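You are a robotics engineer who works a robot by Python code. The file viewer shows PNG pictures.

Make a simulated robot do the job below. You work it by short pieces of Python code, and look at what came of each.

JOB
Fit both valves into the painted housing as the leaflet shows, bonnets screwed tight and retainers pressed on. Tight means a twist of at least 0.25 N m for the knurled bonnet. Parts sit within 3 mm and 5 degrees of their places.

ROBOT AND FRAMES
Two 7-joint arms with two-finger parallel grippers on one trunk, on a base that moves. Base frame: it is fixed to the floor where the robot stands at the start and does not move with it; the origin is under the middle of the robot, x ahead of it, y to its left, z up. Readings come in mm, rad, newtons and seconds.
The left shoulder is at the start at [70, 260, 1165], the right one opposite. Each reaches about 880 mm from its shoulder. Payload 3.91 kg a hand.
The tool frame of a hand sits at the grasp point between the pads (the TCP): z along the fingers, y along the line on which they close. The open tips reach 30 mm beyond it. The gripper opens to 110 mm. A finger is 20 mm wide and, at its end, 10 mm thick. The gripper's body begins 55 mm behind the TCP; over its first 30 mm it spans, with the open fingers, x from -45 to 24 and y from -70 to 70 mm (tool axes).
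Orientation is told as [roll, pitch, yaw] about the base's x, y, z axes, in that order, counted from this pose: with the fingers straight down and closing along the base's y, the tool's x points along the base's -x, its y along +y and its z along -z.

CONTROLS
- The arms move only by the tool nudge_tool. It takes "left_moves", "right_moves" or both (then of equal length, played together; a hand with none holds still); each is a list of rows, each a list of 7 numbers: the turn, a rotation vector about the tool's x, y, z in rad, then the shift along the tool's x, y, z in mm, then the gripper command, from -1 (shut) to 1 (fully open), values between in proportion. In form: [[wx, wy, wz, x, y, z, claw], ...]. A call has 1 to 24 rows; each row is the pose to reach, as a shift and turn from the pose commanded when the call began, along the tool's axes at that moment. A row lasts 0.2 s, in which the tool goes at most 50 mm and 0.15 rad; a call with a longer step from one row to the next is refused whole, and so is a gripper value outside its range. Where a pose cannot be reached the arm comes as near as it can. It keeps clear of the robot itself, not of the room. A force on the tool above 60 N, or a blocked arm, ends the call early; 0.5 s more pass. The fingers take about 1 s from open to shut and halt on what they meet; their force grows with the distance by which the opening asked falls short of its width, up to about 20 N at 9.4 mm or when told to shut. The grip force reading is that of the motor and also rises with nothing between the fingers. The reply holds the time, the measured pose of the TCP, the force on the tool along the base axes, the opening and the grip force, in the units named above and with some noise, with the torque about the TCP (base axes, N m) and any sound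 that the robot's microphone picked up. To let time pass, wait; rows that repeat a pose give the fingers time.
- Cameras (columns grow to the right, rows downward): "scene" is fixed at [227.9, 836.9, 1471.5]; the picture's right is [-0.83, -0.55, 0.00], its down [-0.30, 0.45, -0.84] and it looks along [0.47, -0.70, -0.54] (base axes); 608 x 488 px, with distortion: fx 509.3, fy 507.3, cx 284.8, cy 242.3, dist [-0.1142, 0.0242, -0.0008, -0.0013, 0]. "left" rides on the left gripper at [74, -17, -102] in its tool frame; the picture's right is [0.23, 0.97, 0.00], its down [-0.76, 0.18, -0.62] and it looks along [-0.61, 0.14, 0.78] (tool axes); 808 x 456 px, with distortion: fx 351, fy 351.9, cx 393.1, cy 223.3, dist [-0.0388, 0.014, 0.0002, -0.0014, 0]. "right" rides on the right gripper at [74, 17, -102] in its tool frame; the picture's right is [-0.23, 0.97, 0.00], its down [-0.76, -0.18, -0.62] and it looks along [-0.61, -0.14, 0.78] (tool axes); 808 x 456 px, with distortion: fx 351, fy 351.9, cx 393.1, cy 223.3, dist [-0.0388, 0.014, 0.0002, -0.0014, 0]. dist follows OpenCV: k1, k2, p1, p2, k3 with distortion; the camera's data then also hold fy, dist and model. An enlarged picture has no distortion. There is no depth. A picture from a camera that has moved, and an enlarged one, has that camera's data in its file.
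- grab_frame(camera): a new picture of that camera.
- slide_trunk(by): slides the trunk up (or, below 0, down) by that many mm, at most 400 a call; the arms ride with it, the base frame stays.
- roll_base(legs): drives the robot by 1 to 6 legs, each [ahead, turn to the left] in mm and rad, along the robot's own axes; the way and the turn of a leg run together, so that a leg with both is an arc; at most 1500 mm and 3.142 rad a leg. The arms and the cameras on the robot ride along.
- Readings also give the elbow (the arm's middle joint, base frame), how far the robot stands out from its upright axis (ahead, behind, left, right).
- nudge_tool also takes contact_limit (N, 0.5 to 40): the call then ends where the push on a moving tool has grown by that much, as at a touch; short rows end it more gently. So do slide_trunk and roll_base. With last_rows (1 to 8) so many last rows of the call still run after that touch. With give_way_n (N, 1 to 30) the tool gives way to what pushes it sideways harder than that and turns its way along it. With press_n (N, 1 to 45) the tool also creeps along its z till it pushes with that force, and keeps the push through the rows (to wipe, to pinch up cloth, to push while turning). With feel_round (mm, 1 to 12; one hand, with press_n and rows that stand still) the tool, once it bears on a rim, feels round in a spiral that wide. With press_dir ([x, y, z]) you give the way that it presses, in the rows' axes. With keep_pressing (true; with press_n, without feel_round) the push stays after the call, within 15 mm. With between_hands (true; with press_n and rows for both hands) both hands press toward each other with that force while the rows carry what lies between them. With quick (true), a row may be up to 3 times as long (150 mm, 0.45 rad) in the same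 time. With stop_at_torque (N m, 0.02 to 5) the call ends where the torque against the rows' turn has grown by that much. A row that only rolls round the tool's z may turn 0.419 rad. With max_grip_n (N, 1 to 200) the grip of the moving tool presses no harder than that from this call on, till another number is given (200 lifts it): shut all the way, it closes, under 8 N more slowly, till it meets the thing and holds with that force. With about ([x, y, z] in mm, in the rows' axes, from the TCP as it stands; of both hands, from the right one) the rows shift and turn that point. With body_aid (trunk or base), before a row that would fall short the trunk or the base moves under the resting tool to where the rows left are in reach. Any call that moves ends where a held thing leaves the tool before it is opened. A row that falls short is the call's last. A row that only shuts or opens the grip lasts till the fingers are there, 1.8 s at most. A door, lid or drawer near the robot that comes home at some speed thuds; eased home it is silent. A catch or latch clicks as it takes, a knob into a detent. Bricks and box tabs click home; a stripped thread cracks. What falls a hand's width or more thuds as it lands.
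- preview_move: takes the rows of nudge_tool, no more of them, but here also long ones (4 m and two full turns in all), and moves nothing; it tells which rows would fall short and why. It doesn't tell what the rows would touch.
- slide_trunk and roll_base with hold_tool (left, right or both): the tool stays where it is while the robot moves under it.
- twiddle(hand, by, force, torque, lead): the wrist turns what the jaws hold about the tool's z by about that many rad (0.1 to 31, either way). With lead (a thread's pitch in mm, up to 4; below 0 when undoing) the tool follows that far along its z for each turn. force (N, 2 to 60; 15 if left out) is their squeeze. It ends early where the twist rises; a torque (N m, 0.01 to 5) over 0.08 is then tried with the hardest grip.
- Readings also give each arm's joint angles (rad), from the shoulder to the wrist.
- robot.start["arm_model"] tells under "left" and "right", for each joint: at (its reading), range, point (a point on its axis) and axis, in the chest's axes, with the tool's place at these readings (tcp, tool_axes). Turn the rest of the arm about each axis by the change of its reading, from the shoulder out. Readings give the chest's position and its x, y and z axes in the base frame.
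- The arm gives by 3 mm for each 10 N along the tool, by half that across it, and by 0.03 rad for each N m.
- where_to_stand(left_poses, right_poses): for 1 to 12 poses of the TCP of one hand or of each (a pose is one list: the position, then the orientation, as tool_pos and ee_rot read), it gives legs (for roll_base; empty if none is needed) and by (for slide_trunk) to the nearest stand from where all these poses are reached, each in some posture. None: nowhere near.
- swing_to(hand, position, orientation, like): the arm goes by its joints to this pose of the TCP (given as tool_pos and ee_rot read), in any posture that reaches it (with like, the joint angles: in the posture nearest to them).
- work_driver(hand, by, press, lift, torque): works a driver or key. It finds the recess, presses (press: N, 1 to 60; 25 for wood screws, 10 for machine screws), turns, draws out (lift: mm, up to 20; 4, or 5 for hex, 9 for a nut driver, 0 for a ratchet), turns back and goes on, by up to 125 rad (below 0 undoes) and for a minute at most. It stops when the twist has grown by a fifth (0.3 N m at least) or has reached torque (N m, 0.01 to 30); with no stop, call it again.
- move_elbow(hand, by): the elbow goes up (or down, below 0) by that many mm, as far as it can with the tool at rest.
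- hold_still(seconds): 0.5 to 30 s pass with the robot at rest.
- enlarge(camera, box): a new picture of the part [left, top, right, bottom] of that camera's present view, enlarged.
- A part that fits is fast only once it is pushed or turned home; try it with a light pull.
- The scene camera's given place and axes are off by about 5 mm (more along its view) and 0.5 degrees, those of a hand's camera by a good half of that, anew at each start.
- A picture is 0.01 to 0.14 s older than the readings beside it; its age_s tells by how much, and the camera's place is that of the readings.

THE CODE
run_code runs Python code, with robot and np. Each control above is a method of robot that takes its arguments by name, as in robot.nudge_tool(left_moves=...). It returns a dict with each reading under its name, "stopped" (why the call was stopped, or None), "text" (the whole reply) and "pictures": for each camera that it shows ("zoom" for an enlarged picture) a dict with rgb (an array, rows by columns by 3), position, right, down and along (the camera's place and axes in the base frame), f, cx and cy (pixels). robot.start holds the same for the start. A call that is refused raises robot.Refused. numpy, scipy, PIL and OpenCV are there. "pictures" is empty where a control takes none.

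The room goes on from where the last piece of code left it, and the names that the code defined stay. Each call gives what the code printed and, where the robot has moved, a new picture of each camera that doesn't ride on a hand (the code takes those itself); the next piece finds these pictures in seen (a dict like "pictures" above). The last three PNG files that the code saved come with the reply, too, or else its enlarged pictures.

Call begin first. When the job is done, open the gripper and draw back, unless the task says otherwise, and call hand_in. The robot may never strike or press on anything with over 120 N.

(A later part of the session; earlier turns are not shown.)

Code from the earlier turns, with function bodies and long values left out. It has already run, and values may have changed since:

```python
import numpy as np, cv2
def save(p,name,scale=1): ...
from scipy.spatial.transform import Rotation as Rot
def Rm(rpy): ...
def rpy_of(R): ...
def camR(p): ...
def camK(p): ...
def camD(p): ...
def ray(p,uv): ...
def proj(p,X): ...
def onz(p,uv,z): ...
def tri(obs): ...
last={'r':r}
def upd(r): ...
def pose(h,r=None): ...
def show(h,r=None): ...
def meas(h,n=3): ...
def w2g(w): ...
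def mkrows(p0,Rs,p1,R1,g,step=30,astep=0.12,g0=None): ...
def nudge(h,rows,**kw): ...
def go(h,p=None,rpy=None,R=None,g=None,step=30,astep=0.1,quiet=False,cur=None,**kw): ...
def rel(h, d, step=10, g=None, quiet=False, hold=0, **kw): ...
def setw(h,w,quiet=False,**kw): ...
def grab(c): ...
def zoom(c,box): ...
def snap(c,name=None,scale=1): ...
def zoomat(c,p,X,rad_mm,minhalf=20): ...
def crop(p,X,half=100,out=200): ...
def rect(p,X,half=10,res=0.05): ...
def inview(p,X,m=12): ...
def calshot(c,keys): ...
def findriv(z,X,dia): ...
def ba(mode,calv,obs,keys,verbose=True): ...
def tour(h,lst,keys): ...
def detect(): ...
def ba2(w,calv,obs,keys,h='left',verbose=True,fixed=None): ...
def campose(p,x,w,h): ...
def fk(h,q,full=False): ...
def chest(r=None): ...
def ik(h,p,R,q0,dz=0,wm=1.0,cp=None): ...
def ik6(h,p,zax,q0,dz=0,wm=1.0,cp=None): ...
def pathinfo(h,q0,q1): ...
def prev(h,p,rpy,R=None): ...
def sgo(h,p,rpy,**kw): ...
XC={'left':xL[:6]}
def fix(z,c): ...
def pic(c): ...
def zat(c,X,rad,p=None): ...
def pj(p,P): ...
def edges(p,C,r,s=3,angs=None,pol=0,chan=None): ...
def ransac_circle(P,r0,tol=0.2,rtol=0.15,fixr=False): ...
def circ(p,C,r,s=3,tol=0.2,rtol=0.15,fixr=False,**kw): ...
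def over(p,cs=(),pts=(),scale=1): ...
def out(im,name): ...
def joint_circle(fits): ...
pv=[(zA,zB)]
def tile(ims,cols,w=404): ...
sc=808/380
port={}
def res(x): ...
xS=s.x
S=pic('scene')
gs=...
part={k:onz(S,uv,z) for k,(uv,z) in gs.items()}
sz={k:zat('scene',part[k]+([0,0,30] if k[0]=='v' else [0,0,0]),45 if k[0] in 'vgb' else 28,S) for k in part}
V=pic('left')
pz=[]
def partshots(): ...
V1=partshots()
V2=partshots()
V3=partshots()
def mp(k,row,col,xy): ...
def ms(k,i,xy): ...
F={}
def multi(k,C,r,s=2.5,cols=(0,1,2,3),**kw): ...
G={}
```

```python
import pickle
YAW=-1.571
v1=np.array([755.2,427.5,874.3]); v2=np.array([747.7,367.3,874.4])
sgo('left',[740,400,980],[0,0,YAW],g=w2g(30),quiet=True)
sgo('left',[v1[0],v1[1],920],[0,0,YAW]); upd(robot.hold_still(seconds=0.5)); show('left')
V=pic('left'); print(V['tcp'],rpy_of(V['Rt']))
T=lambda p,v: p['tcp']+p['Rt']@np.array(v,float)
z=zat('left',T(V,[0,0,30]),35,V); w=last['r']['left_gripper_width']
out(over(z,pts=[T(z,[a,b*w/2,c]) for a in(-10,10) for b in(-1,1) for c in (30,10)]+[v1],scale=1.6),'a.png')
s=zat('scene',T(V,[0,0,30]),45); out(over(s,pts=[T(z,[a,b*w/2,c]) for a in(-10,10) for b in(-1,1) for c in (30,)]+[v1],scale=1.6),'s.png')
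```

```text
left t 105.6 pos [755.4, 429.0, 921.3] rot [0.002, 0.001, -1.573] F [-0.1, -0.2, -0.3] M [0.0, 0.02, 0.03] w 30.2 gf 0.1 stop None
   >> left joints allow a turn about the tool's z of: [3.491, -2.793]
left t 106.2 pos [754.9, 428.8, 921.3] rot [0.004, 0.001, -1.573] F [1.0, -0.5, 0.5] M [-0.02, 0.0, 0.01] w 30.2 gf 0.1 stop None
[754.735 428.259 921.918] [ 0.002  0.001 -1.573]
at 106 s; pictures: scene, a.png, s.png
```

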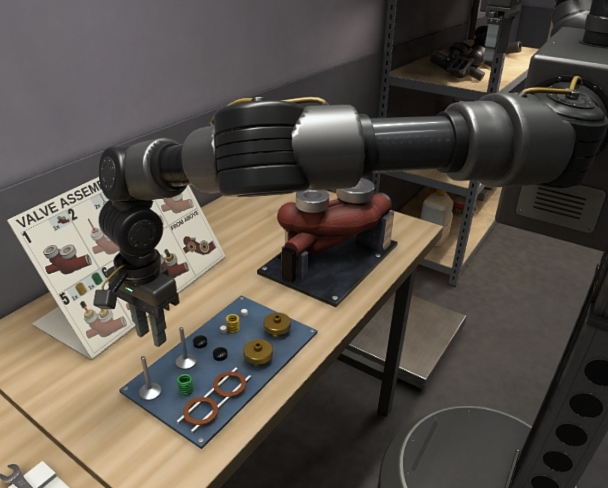

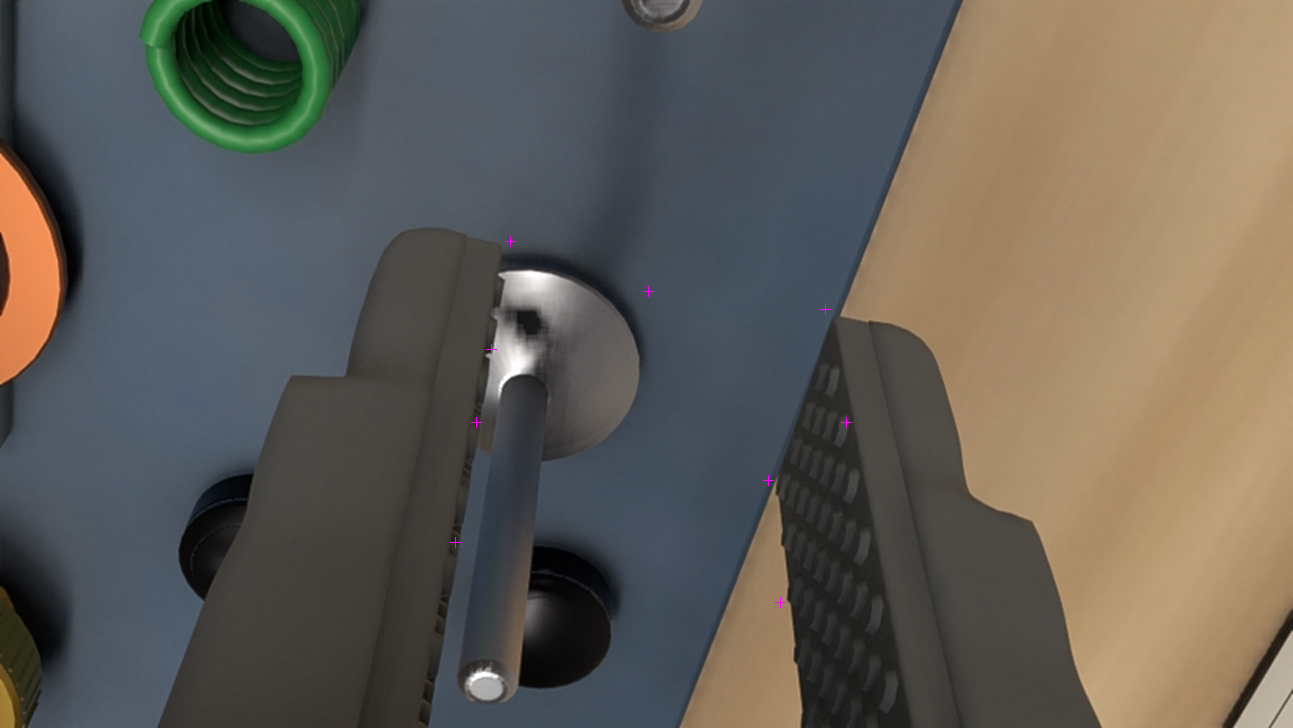

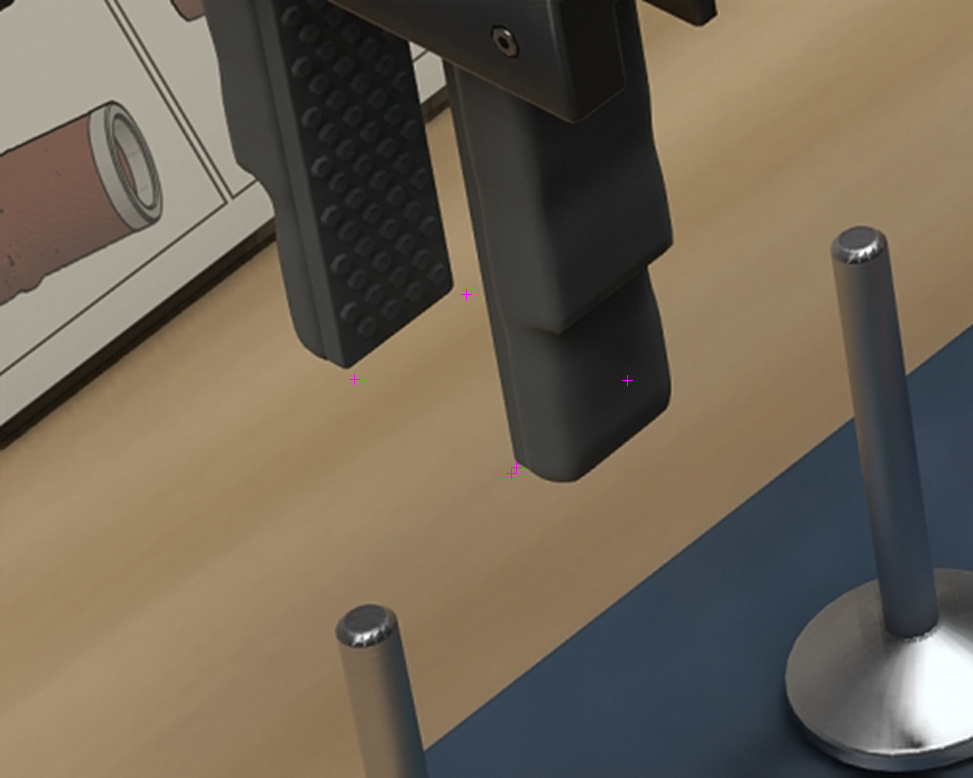

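```python
print(tri([(z,np.array((661,3))/1.6),(s,np.array((367,617))/1.6)]))
print('v2',tri([(z,np.array((486,685))/1.6),(s,np.array((859,238))/1.6)]))
sgo('left',[755,470,960],[0,0,YAW]); upd(robot.hold_still(seconds=0.5))
V=pic('left'); S=pic('scene'); save(V,'l.png',1.3)
s=zat('scene',[700,340,810],150,S); out(over(s,pts=[v1,v2,F['b1hole'][0],F['b2hole'][0],G['g1'][:3],G['g2'][:3]]+[part[k] for k in('sg','sy','r1','r2')],scale=1.6),'s.png')
```

```text
(array([749.732, 457.668, 875.774]), [0.36, 0.36])
v2 (array([747.28 , 368.394, 875.569]), [0.4, 0.4])
left t 107.0 pos [756.0, 468.1, 960.4] rot [-0.011, 0.0, -1.567] F [0.0, 0.0, -0.3] M [0.01, -0.01, 0.01] w 30.2 gf 0.1 stop None
   >> left joints allow a turn about the tool's z of: [3.316, -2.967]
at 108 s; pictures: scene, l.png, s.png
```

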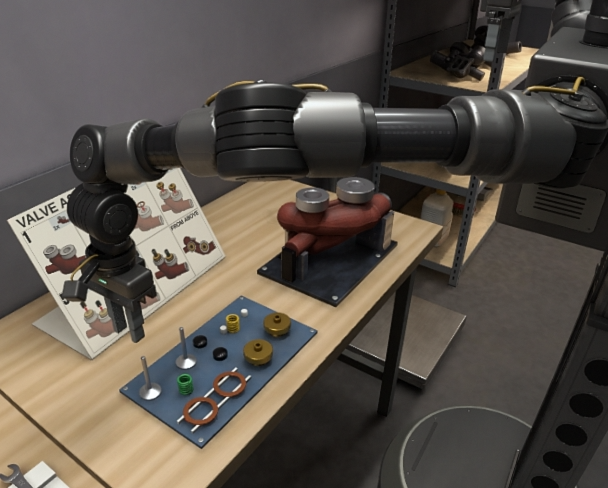

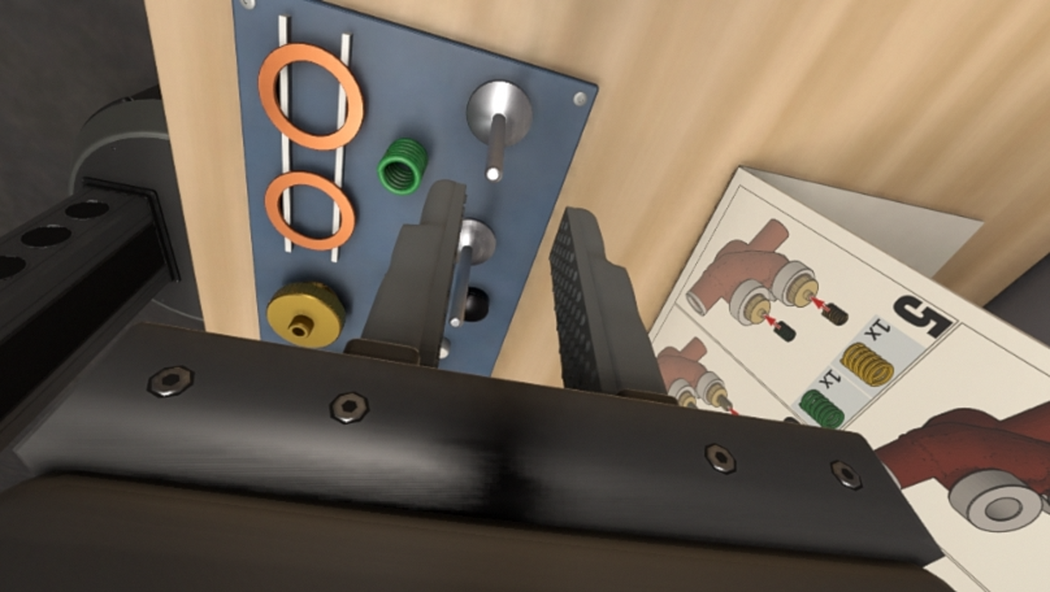

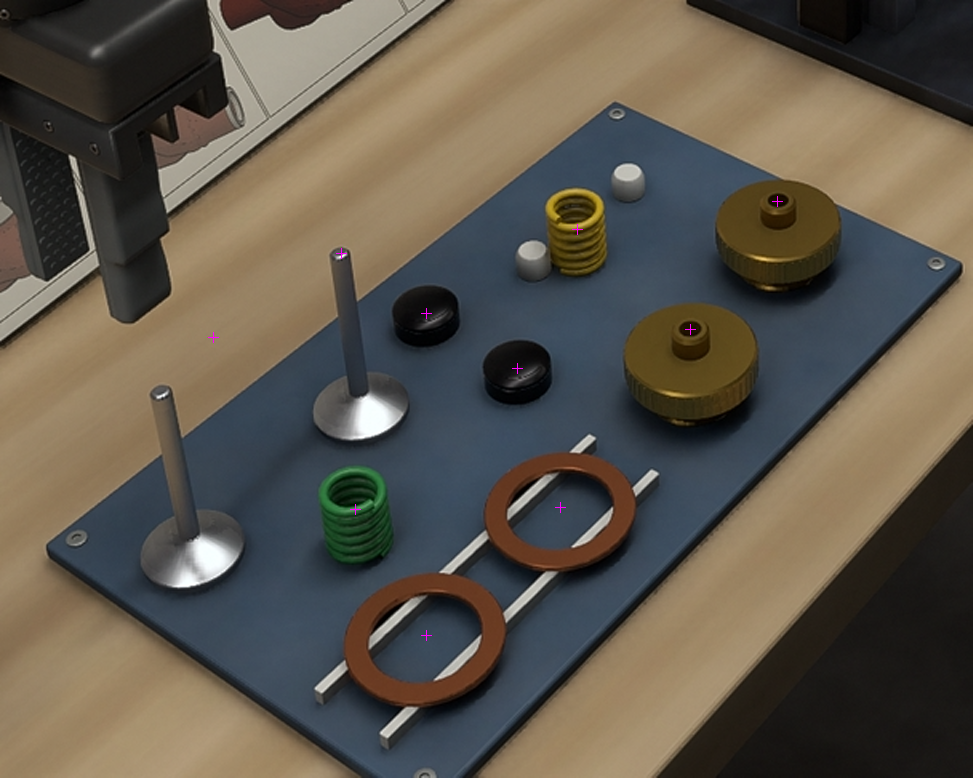

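```python
def fused(h):
    V=pic(h); return V['tcp'],V['Rt']
def settle(h,p,rpy,n=3,tol=0.5,atol=0.004,verbose=True):
    R=Rm(rpy); p=np.array(p,float)
    for i in range(n+1):
        upd(robot.hold_still(seconds=0.5)); p0,Rs=fused(h)
        e=p-p0; a=Rot.from_matrix(R@Rs.T).as_rotvec()
        if (np.linalg.norm(e)<tol and np.linalg.norm(a)<atol) or i==n: break
        r=go(h,p,R=R,cur=(p0,Rs),quiet=True,step=10)
        if r['stopped']: show(h); break
    if verbose: print('settled',p0,rpy_of(Rs),'iters',i)
    return p0,Rs
def intool(p,X): return p['Rt'].T@(np.array(X,float)-p['tcp'])
v1=np.array([749.9,457.3,874.5])
sgo('left',[v1[0],v1[1],915],[0,0,YAW],step=15,quiet=True); settle('left',[v1[0],v1[1],915],[0,0,YAW]); show('left'); print(last['r']['left_joint angles'])
V=pic('left'); z=zat('left',v1,25,V); s=zat('scene',v1,40)
def fingerpts(z): 
    w=last['r']['left_gripper_width']; return [T(z,[a,b*w/2,30]) for a in(-10,10) for b in(-1,1)]
out(over(z,[(v1,2.6),([v1[0],v1[1],793],18.7)],fingerpts(z),scale=1.6),'a.png'); out(over(s,[(v1,2.6)],fingerpts(z),scale=1.6),'s.png')
```

```text
settled [749.186 456.307 913.967] [-0.002  0.004 -1.565] iters 3
left t 112.2 pos [748.5, 456.2, 913.7] rot [-0.003, 0.003, -1.565] F [-0.1, 0.6, -0.3] M [-0.04, 0.0, -0.01] w 30.2 gf 0.1 stop None
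[1.644, 0.862, -2.142, 1.005, -1.152, 0.305, 0.19]
at 112 s; pictures: scene, a.png, s.png
```

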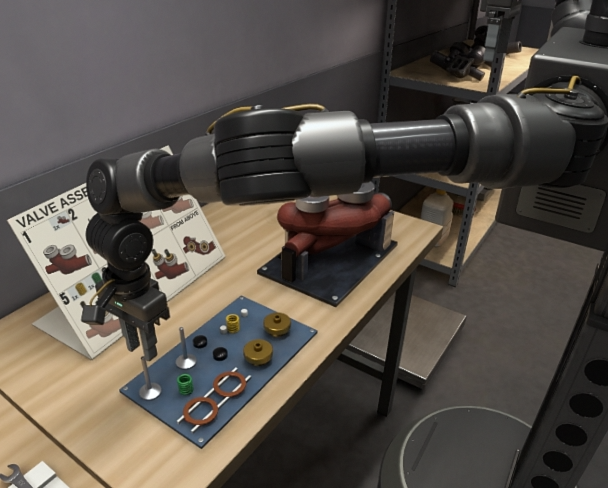

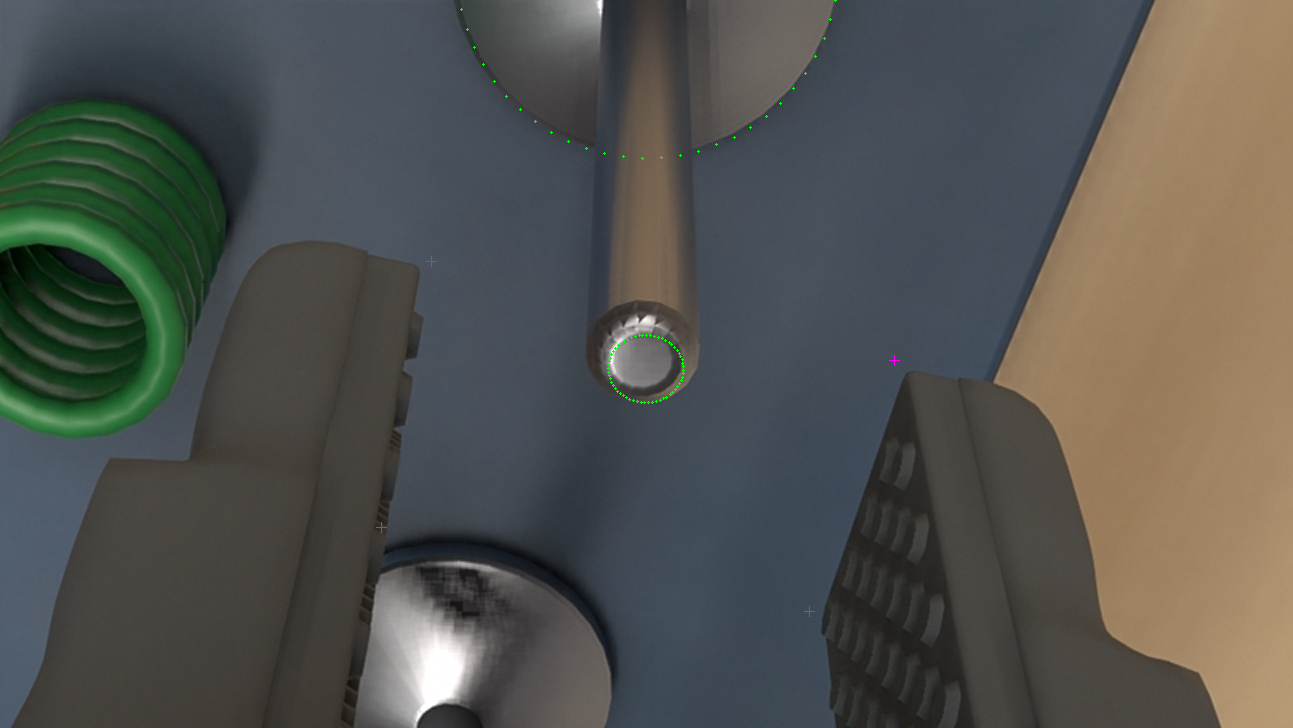

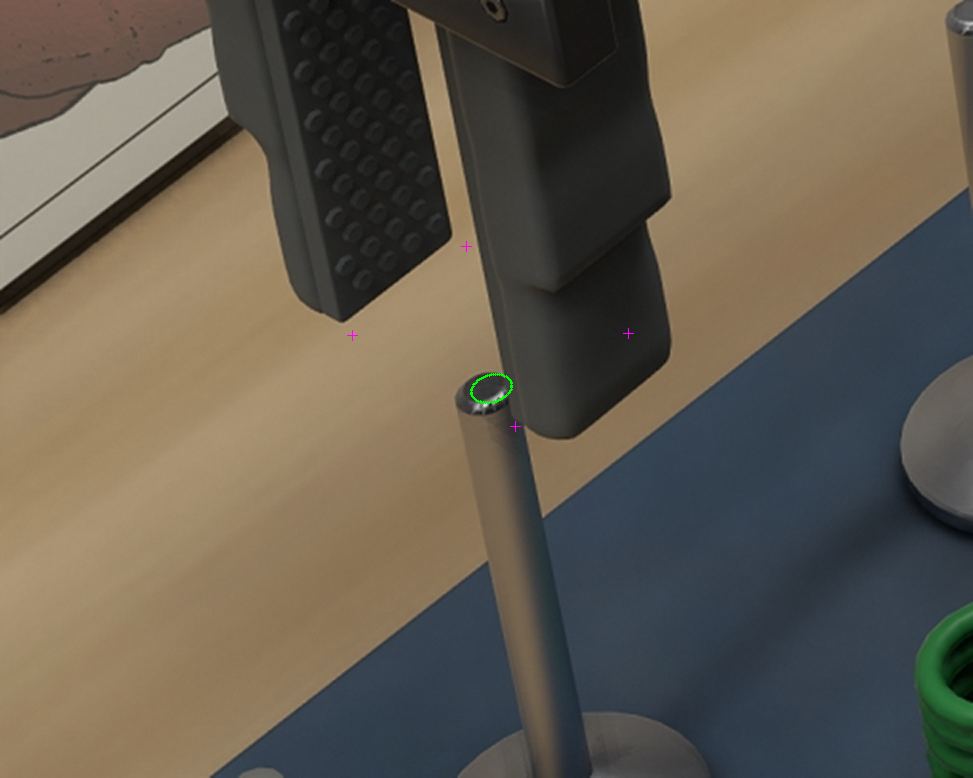

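```python
p0,Rs=fused('left')
go('left',[v1[0],v1[1]+0.3,878],[0,0,YAW],cur=(p0,Rs),step=8,contact_limit=5)
V=pic('left'); print(V['tcp'],rpy_of(V['Rt']))
z0=zat('left',v1-[0,0,25],40,V)
setw('left',14); setw('left',0,max_grip_n=20)
V=pic('left'); z1=zat('left',v1-[0,0,25],40,V)
rel('left',[0,0,25],step=6)
V=pic('left'); z2=zat('left',v1,40,V); s=zat('scene',v1-[0,0,20],60)
out(tile([z0['rgb'],z1['rgb'],z2['rgb'],s['rgb']],2,700),'m.png')
```

```text
left t 114.0 pos [750.2, 458.8, 879.7] rot [-0.004, 0.001, -1.573] F [-0.5, -0.9, -0.5] M [0.0, 0.0, -0.01] w 30.2 gf 0.1 stop None
   >> left joints allow a turn about the tool's z of: [3.316, -3.142]
[750.64  458.399 879.594] [-0.004  0.002 -1.573]
left t 114.8 pos [749.9, 458.8, 879.6] rot [-0.004, 0.001, -1.573] F [-0.4, -0.5, -0.3] M [0.04, 0.0, 0.03] w 13.8 gf 0.1 stop None
   >> left joints allow a turn about the tool's z of: [3.316, -3.142]
left t 115.4 pos [749.9, 458.8, 879.4] rot [-0.004, 0.001, -1.573] F [-1.3, 0.1, -0.5] M [0.0, 0.0, -0.03] w 7.0 gf 20.3 stop None
   >> left joints allow a turn about the tool's z of: [3.316, -3.142]
left t 116.8 pos [749.2, 458.3, 903.8] rot [-0.004, 0.001, -1.573] F [-0.8, -0.3, -0.5] M [-0.01, 0.01, 0.0] w 7.0 gf 20.2 stop None
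   >> left joints allow a turn about the tool's z of: [3.316, -2.967]
at 117 s; pictures: scene, m.png
```

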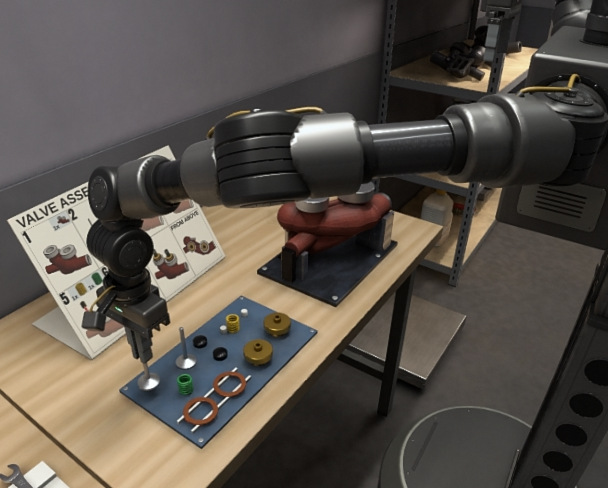

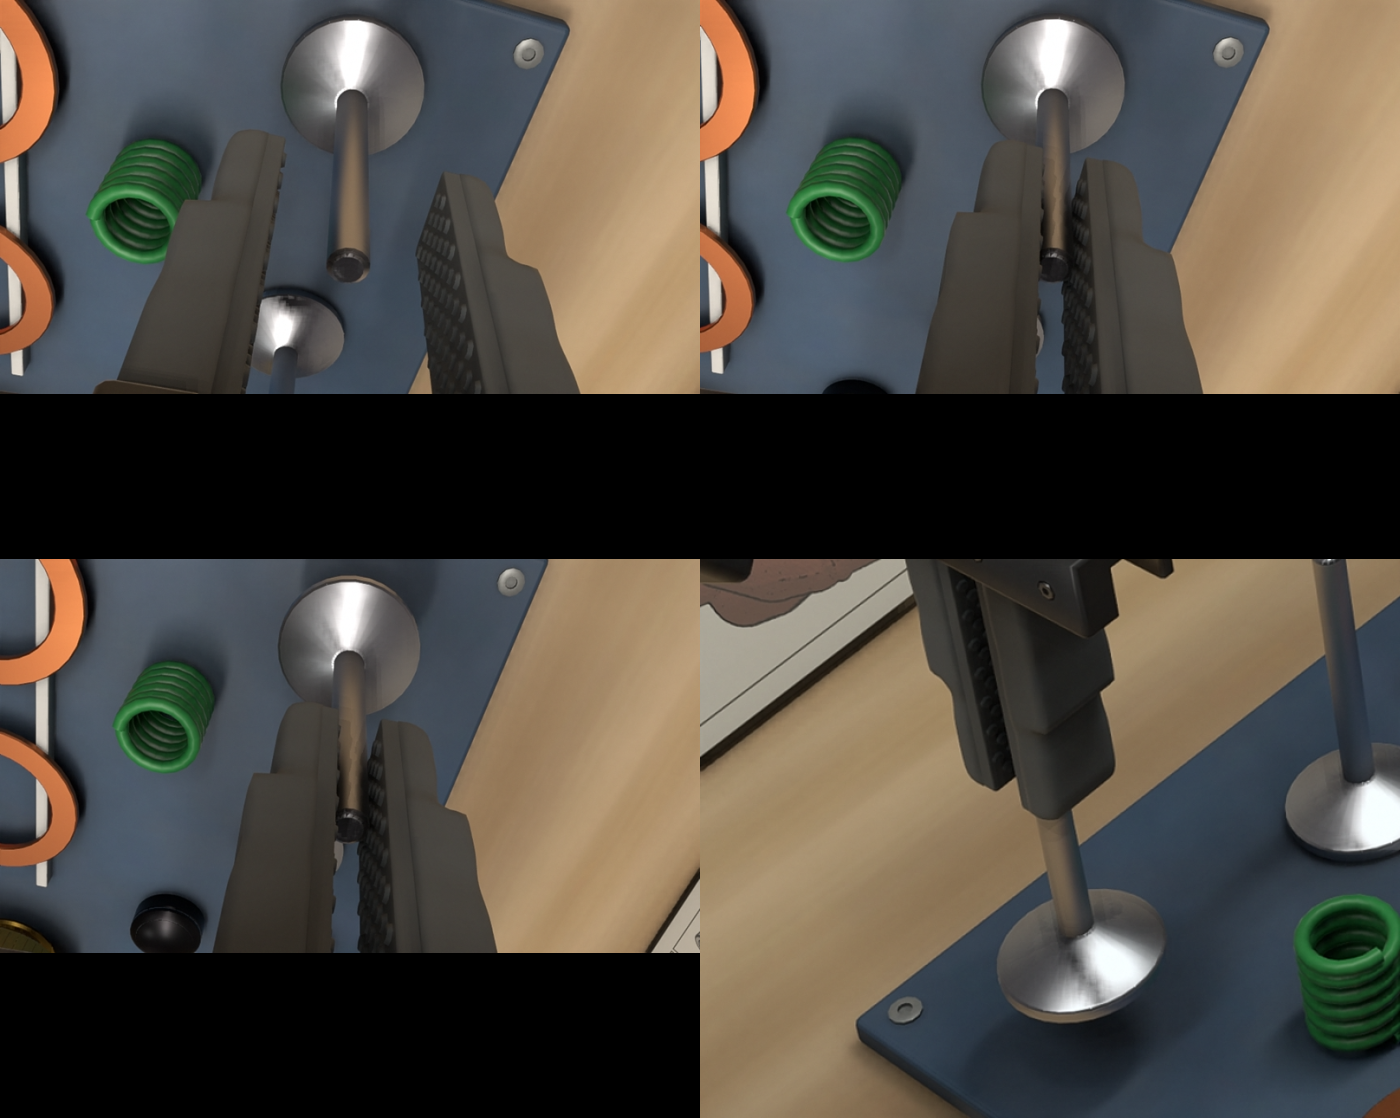

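```python
f=circ(z2,T(z2,[0,0,86.5]),18.7,s=2.5,tol=0.12); print(intool(z2,f[0]),f[1],len(f[2]))
sgo('left',[745,440,990],[0,0,YAW],step=20,quiet=True)
sgo('left',[715,300,1110],[0,0,YAW],quiet=True)
sgo('left',[port['A'][0],port['A'][1],1110],[0,0,YAW],quiet=True)
sgo('left',[port['A'][0],port['A'][1],1078],[0,0,YAW],step=10); upd(robot.hold_still(seconds=0.5))
def look_valve(nm,hz=86.5):
    V=pic('left'); P=port[nm]
    z=zat('left',(P+T(V,[0,0,hz]))/2,34,V); s=zat('scene',P+[0,0,12],42)
    fh=circ(z,T(z,[0,0,hz]),18.7,s=2.5,tol=0.12); fp=circ(z,P,20.8,s=2,tol=0.12)
    print('tool',V['tcp'],rpy_of(V['Rt']))
    print('head',fh[0],round(fh[1],2),len(fh[2]),'in tool',intool(z,fh[0])); print('port',fp[0],round(fp[1],2),len(fp[2])); print('port-head',fp[0]-fh[0])
    gh=circ(s,fh[0],18.7,s=2,tol=0.25); print('scene head',gh[0],round(gh[1],2),len(gh[2]))
    out(over(z,[fh[:2],fp[:2]],scale=1.6),'a.png'); out(over(s,[gh[:2],(P,20.8)],scale=1.6),'s.png')
    return fp[0]-fh[0]
d=look_valve('A')
```

```text
[-0.918 -0.062 86.499] 19.15215092233633 66
left t 125.3 pos [720.1, -36.0, 1079.7] rot [0.0, 0.002, -1.572] F [0.5, -0.6, -0.3] M [0.01, -0.03, -0.01] w 7.0 gf 20.7 stop None
   >> left joints allow a turn about the tool's z of: [4.712, -1.571]
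tool [ 720.433  -36.529 1079.425] [-0.     0.002 -1.572]
head [720.485 -37.304 992.925] 19.11 55 in tool [-0.967  0.088 86.498]
port [721.253 -36.173 977.489] 19.75 67
port-head [  0.768   1.131 -15.436]
scene head [722.641 -39.202 992.925] 19.2 86
at 126 s; pictures: scene, a.png, s.png
```

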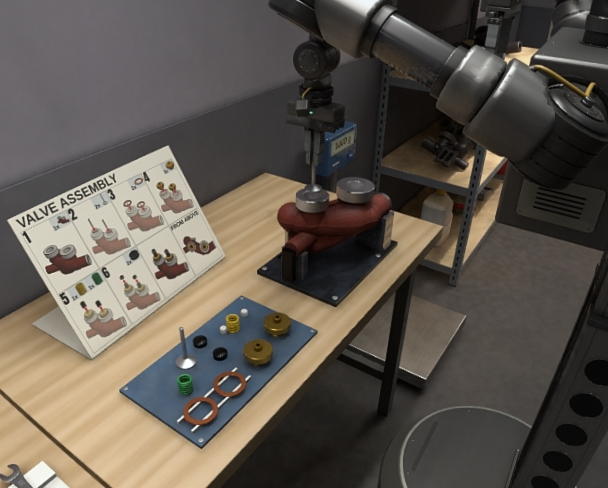

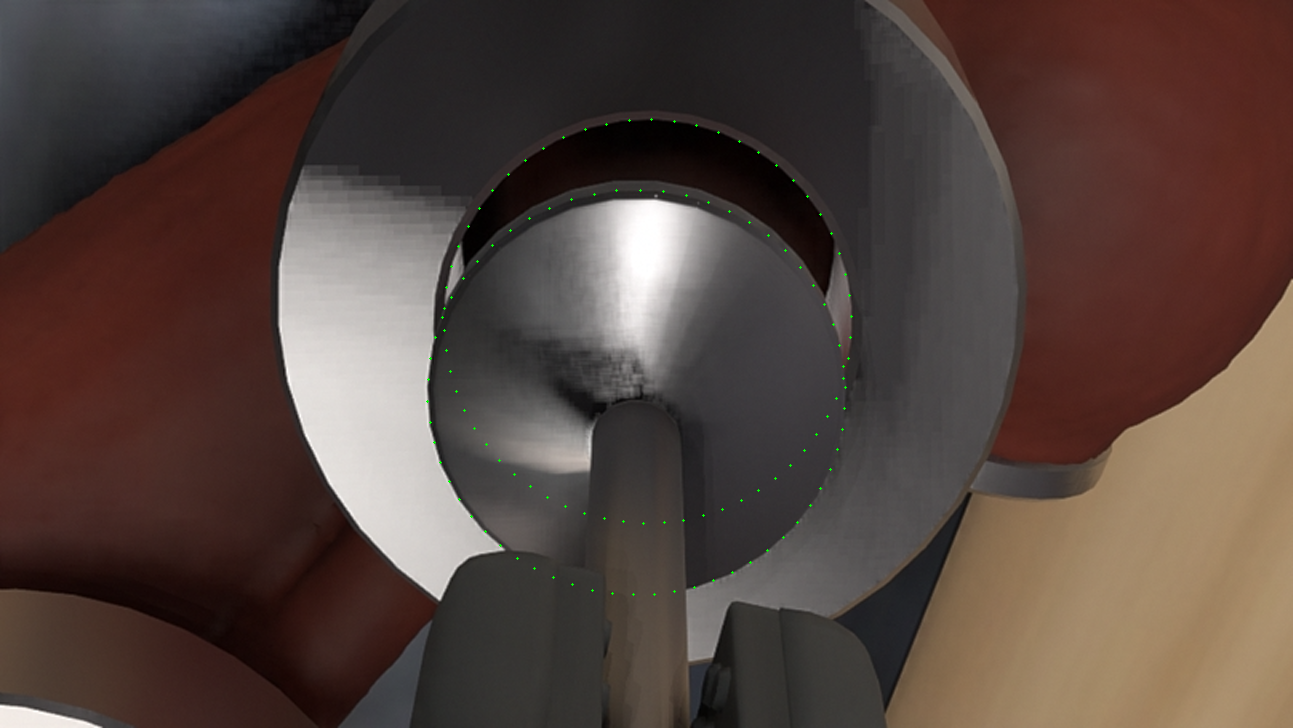

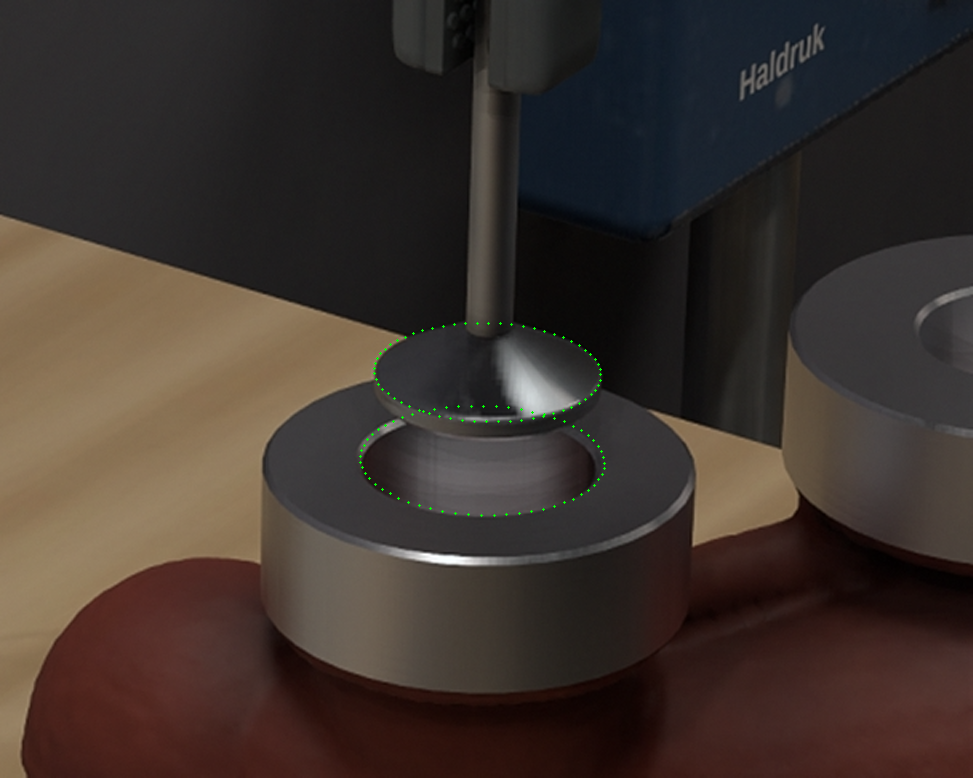

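```python
rel('left',[0.7,0.6,-9],step=3,hold=2); upd(robot.hold_still(seconds=0.5))
def look_valve(nm,hz=86.0,ro=None):
    V=pic('left'); P=port[nm]
    z=zat('left',(P+T(V,[0,0,hz]))/2,42,V); s=zat('scene',P+[0,0,8],42)
    fh=circ(z,T(z,[0,0,hz]),19,s=2,tol=0.1,angs=np.r_[np.arange(-30,50,2),np.arange(130,210,2)]); fp=circ(z,P,ro,s=2.5,tol=0.12)
    print('tool',V['tcp'],rpy_of(V['Rt']))
    print('head',fh[0],round(fh[1],2),len(fh[2]),'in tool',intool(z,fh[0])); print('port',fp[0],round(fp[1],2),len(fp[2])); print('port-head',fp[0]-fh[0])
    gh=circ(s,fh[0],19,s=2,tol=0.25); gp=circ(s,P,ro,s=2.5,tol=0.25); print('scene head',gh[0],round(gh[1],2),len(gh[2]),'port',gp[0],gp[1],'lateral',(gp[0]-gh[0])@[0.87,0.49,0],'along',(gp[0]-gh[0])@[0.49,-0.87,0])
    out(over(z,[fh[:2],fp[:2]],scale=1.6),'a.png'); out(over(s,[gh[:2],gp[:2]],scale=1.6),'s.png')
    return fp[0]-fh[0]
RO={}
for j,nm in enumerate('AB'):
    rr=[circ(pv[i][j],port[nm],35.3 if nm=='A' else 42,s=3.5,tol=0.12) for i in (3,4,5)]; print(nm,[(f[0],round(f[1],2),len(f[2])) for f in rr]); RO[nm]=np.median([f[1] for f in rr])
d=look_valve('A',ro=RO['A'])
```

```text
left t 127.0 pos [720.8, -35.0, 1072.9] rot [-0.002, 0.002, -1.572] F [0.1, -0.2, -1.0] M [0.02, -0.02, -0.01] w 7.0 gf 20.0 stop None
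   >> left joints allow a turn about the tool's z of: [4.712, -1.571]
A [(array([721.259, -37.023, 977.489]), np.float64(35.72), 93), (array([722.48 , -36.874, 977.489]), np.float64(35.82), 106), (array([721.217, -36.997, 977.489]), np.float64(35.82), 101)]
B [(array([ 665.695, -134.396,  977.354]), np.float64(41.7), 117), (array([ 666.741, -134.354,  977.354]), np.float64(41.81), 109), (array([ 665.719, -134.503,  977.354]), np.float64(41.82), 106)]
tool [ 720.785  -34.962 1072.912] [-0.001  0.003 -1.572]
head [720.035 -33.229 986.912] 19.35 53 in tool [ 1.475 -0.683 86.005]
port [721.323 -36.911 977.489] 35.83 84
port-head [ 1.289 -3.681 -9.423]
scene head [721.673 -35.119 986.912] 19.0 78 port [722.067 -36.355 977.489] 35.87177929335577 lateral -0.26287468351601506 along 1.2682825219381009
at 128 s; pictures: scene, a.png, s.png
```

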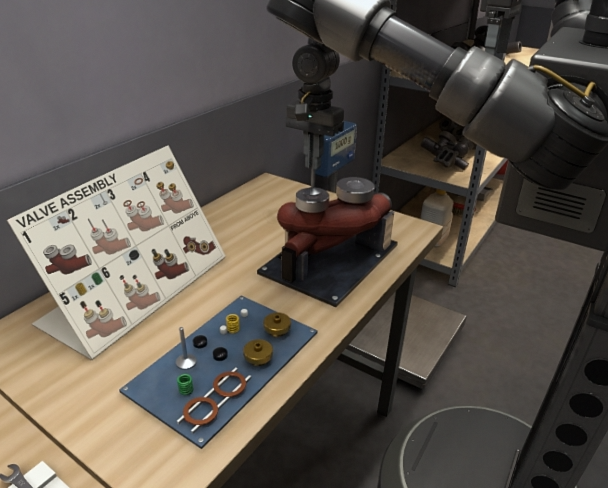

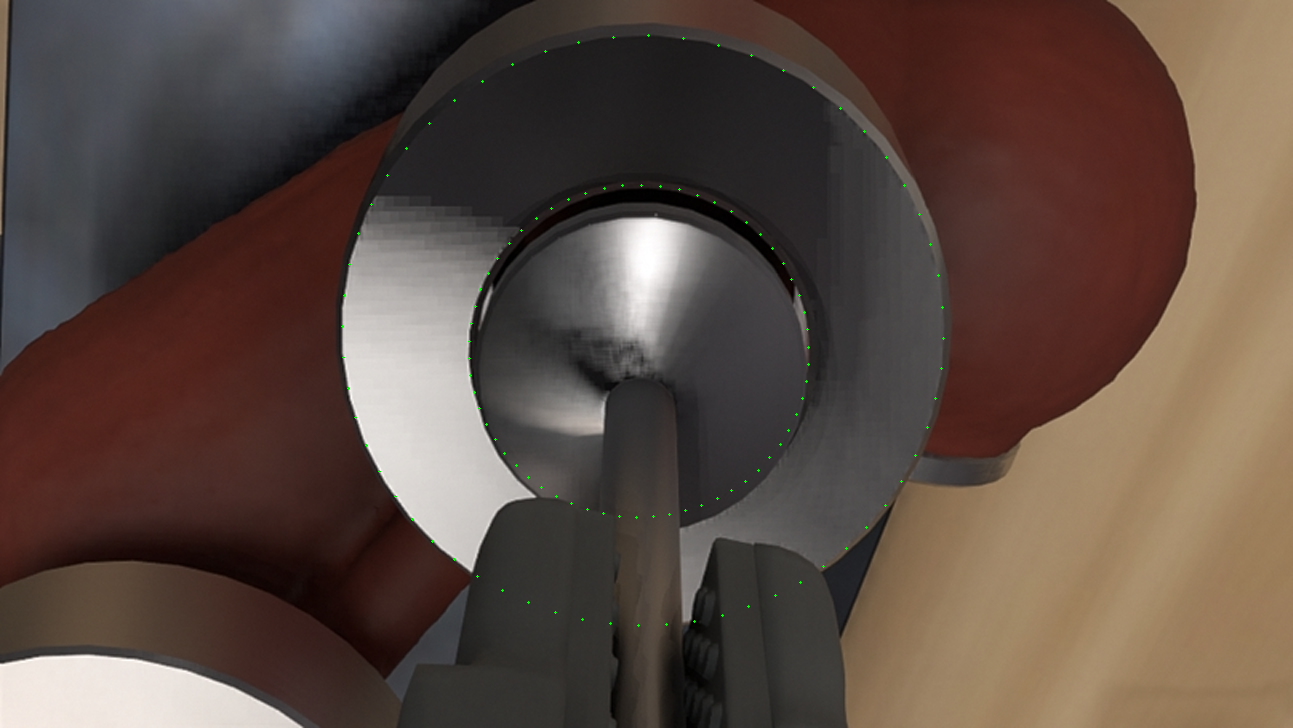

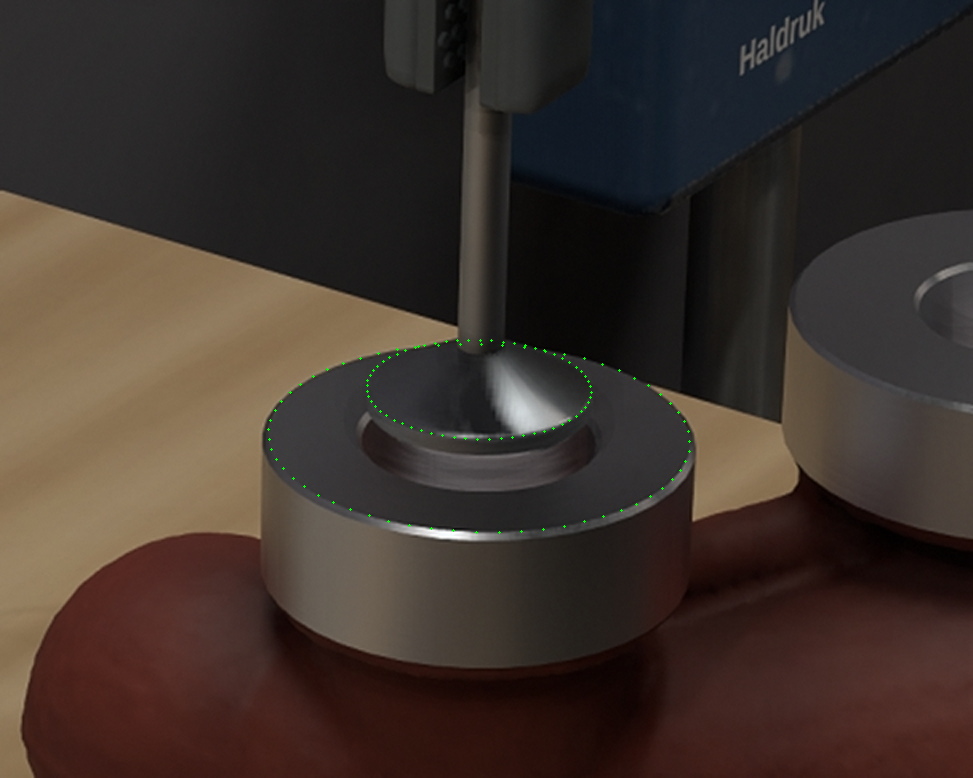

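```python
rel('left',[0.5,-1.1,-2],step=3,hold=2)
V=pic('left'); z=zat('left',port['A'],42,V); fp=circ(z,port['A'],RO['A'],s=2.5,tol=0.12); print('port-head',fp[0]-T(V,[-0.95,0,86.5]))
r=rel('left',[0,0,-14],step=1.5,contact_limit=3)
V=pic('left'); z=zat('left',port['A'],32,V); s=zat('scene',port['A']+[0,0,8],42); save(z,'a.png',1.3); save(s,'s.png',1.3)
```

```text
left t 128.2 pos [721.1, -35.4, 1070.2] rot [0.0, 0.002, -1.572] F [0.2, 0.0, -1.4] M [-0.02, -0.01, -0.02] w 7.0 gf 19.9 stop None
   >> left joints allow a turn about the tool's z of: [4.712, -1.571]
port-head [ 0.48   0.482 -6.667]
left t 129.9 pos [720.4, -36.4, 1064.3] rot [0.0, 0.002, -1.572] F [-0.3, 0.0, -0.9] M [0.06, -0.03, 0.01] w 7.0 gf 19.6 stop stopped in row 6 (left hand): the force on the tool changed by as much as was asked; the commanded pose now lies on the row's line, as far along as the tool got
   >> left joints allow a turn about the tool's z of: [4.712, -1.571] | stopped in row 6 (left hand): the force on the tool changed by as much as was asked; the commanded pose now lies on the row's line, as far along as the tool got
at 130 s; pictures: scene, a.png, s.png
```

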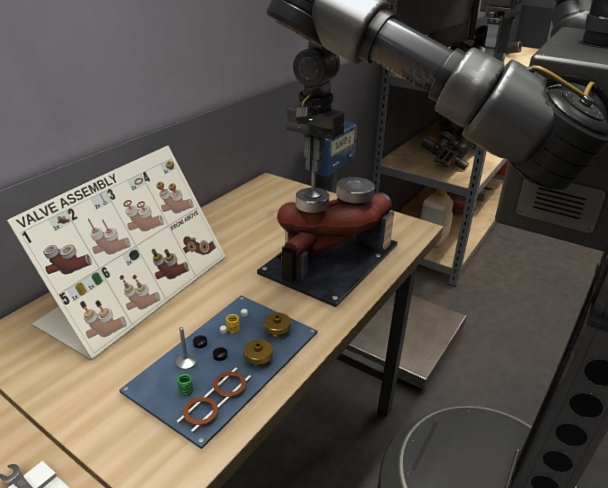

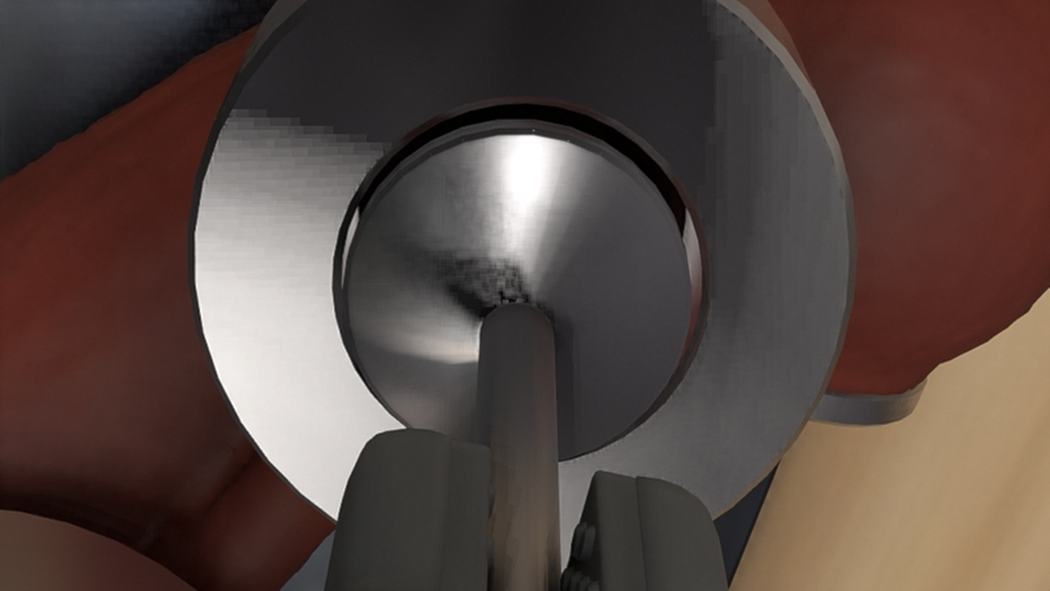

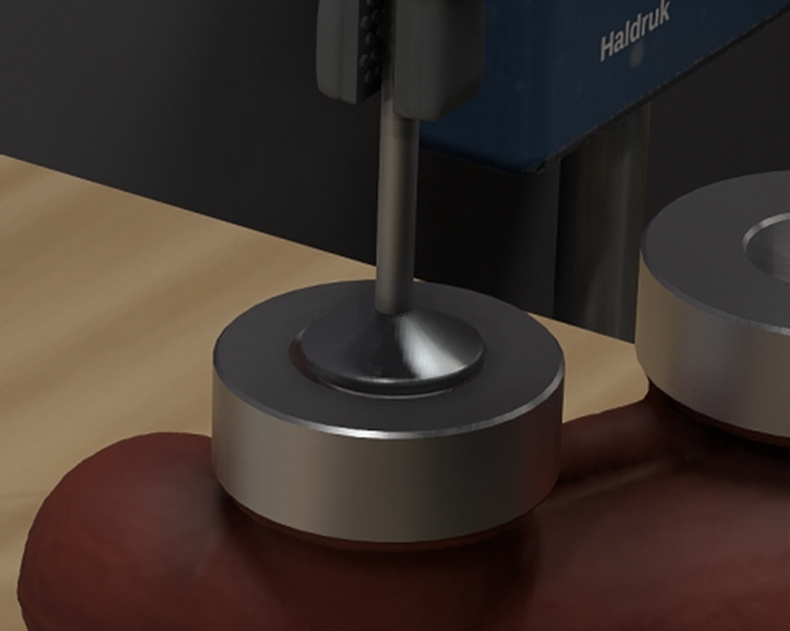

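```python
V=pic('left'); z=zat('left',port['A'],42,V); fp=circ(z,port['A'],RO['A'],s=2.5,tol=0.12); d=fp[0]-T(V,[-0.95,0,86.5]); print('port-head',d)
rel('left',[0.5,1.1,0],step=1,hold=2)
V=pic('left'); z=zat('left',port['A'],42,V); fp=circ(z,port['A'],RO['A'],s=2.5,tol=0.12); d=fp[0]-T(V,[-0.95,0,86.5]); print('port-head',d)
r=rel('left',[0,0,-10],step=1,contact_limit=4)
V=pic('left'); z=zat('left',port['A'],32,V); s=zat('scene',port['A']+[0,0,8],42); save(z,'a.png',1.3); save(s,'s.png',1.3)
```

```text
port-head [ 0.375  1.051 -1.19 ]
left t 130.7 pos [720.8, -35.5, 1065.5] rot [0.0, 0.002, -1.572] F [0.0, 0.4, -0.8] M [0.0, 0.04, 0.0] w 7.0 gf 20.3 stop None
   >> left joints allow a turn about the tool's z of: [4.712, -1.571]
port-head [ 0.825  0.384 -1.836]
left t 133.1 pos [722.4, -35.1, 1054.9] rot [-0.002, 0.002, -1.572] F [-0.1, 0.2, -1.2] M [0.0, -0.02, 0.04] w 7.0 gf 19.7 stop None
   >> left joints allow a turn about the tool's z of: [4.712, -1.571]
at 133 s; pictures: scene, a.png, s.png
```

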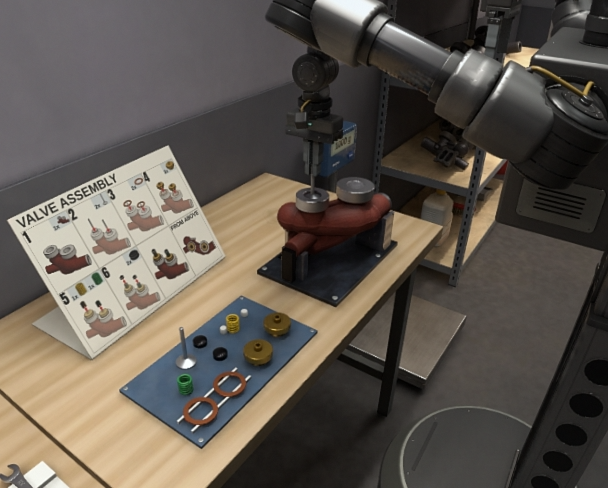

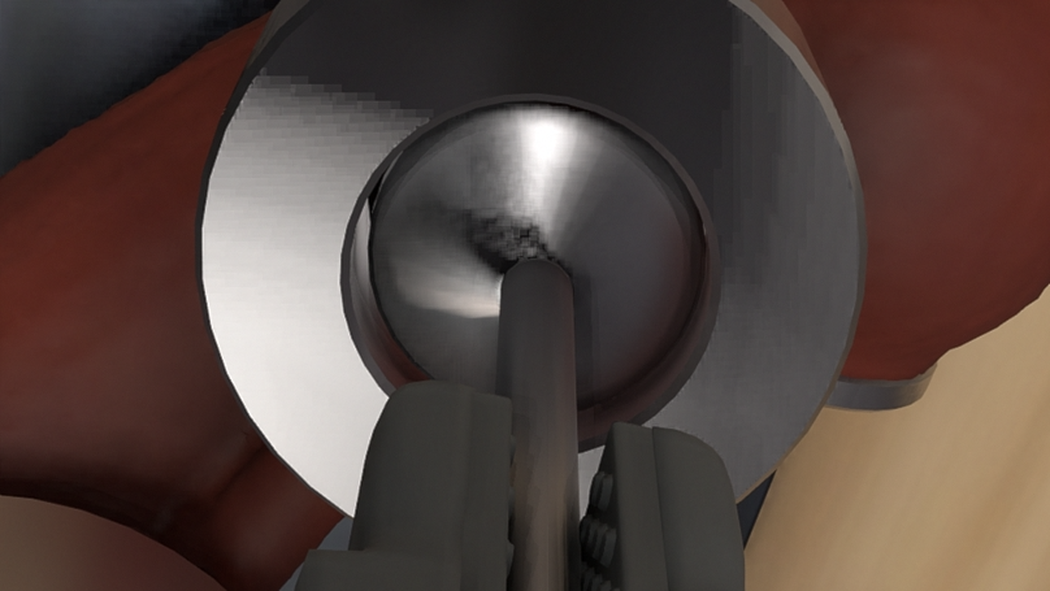

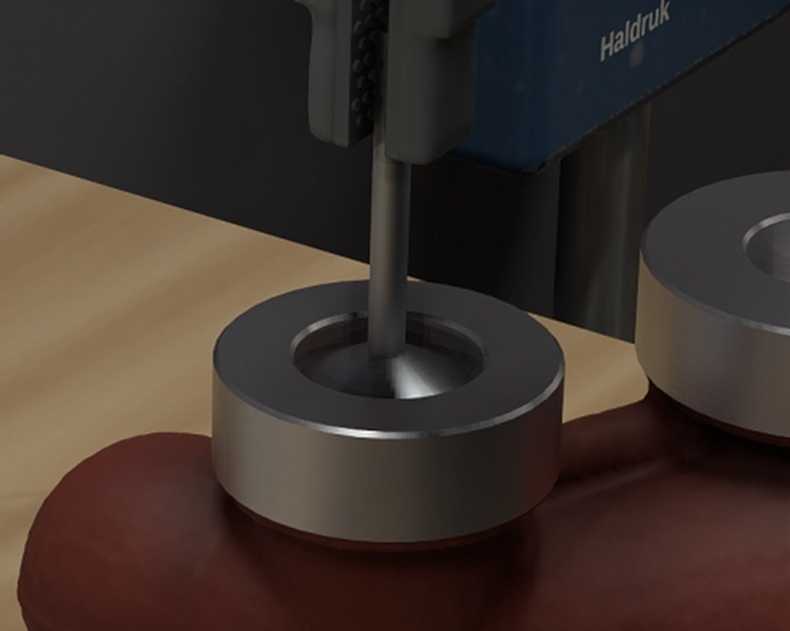

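```python
r=rel('left',[-0.2,-0.2,-30],step=1.5,contact_limit=4)
upd(robot.hold_still(seconds=0.6)); show('left')
V=pic('left'); z=zat('left',port['A'],32,V); s=zat('scene',port['A']+[0,0,8],42); save(z,'a.png',1.3); save(s,'s.png',1.3); print(V['tcp'])
```

```text
left t 136.5 pos [721.3, -34.7, 1038.7] rot [-0.002, 0.002, -1.572] F [0.4, -0.6, -0.4] M [0.01, 0.03, 0.0] w 7.0 gf 20.1 stop stopped in row 15 (left hand): the force on the tool changed by as much as was asked; the commanded pose now lies on the row's line, as far along as the tool got
   >> left joints allow a turn about the tool's z of: [4.712, -1.571] | stopped in row 15 (left hand): the force on the tool changed by as much as was asked; the commanded pose now lies on the row's line, as far along as the tool got
left t 137.1 pos [721.0, -34.5, 1038.7] rot [0.0, 0.001, -1.574] F [0.3, -1.2, 0.8] M [-0.04, -0.01, 0.02] w 7.0 gf 19.9 stop None
[ 722.069  -35.208 1039.184]
at 137 s; pictures: scene, a.png, s.png
```

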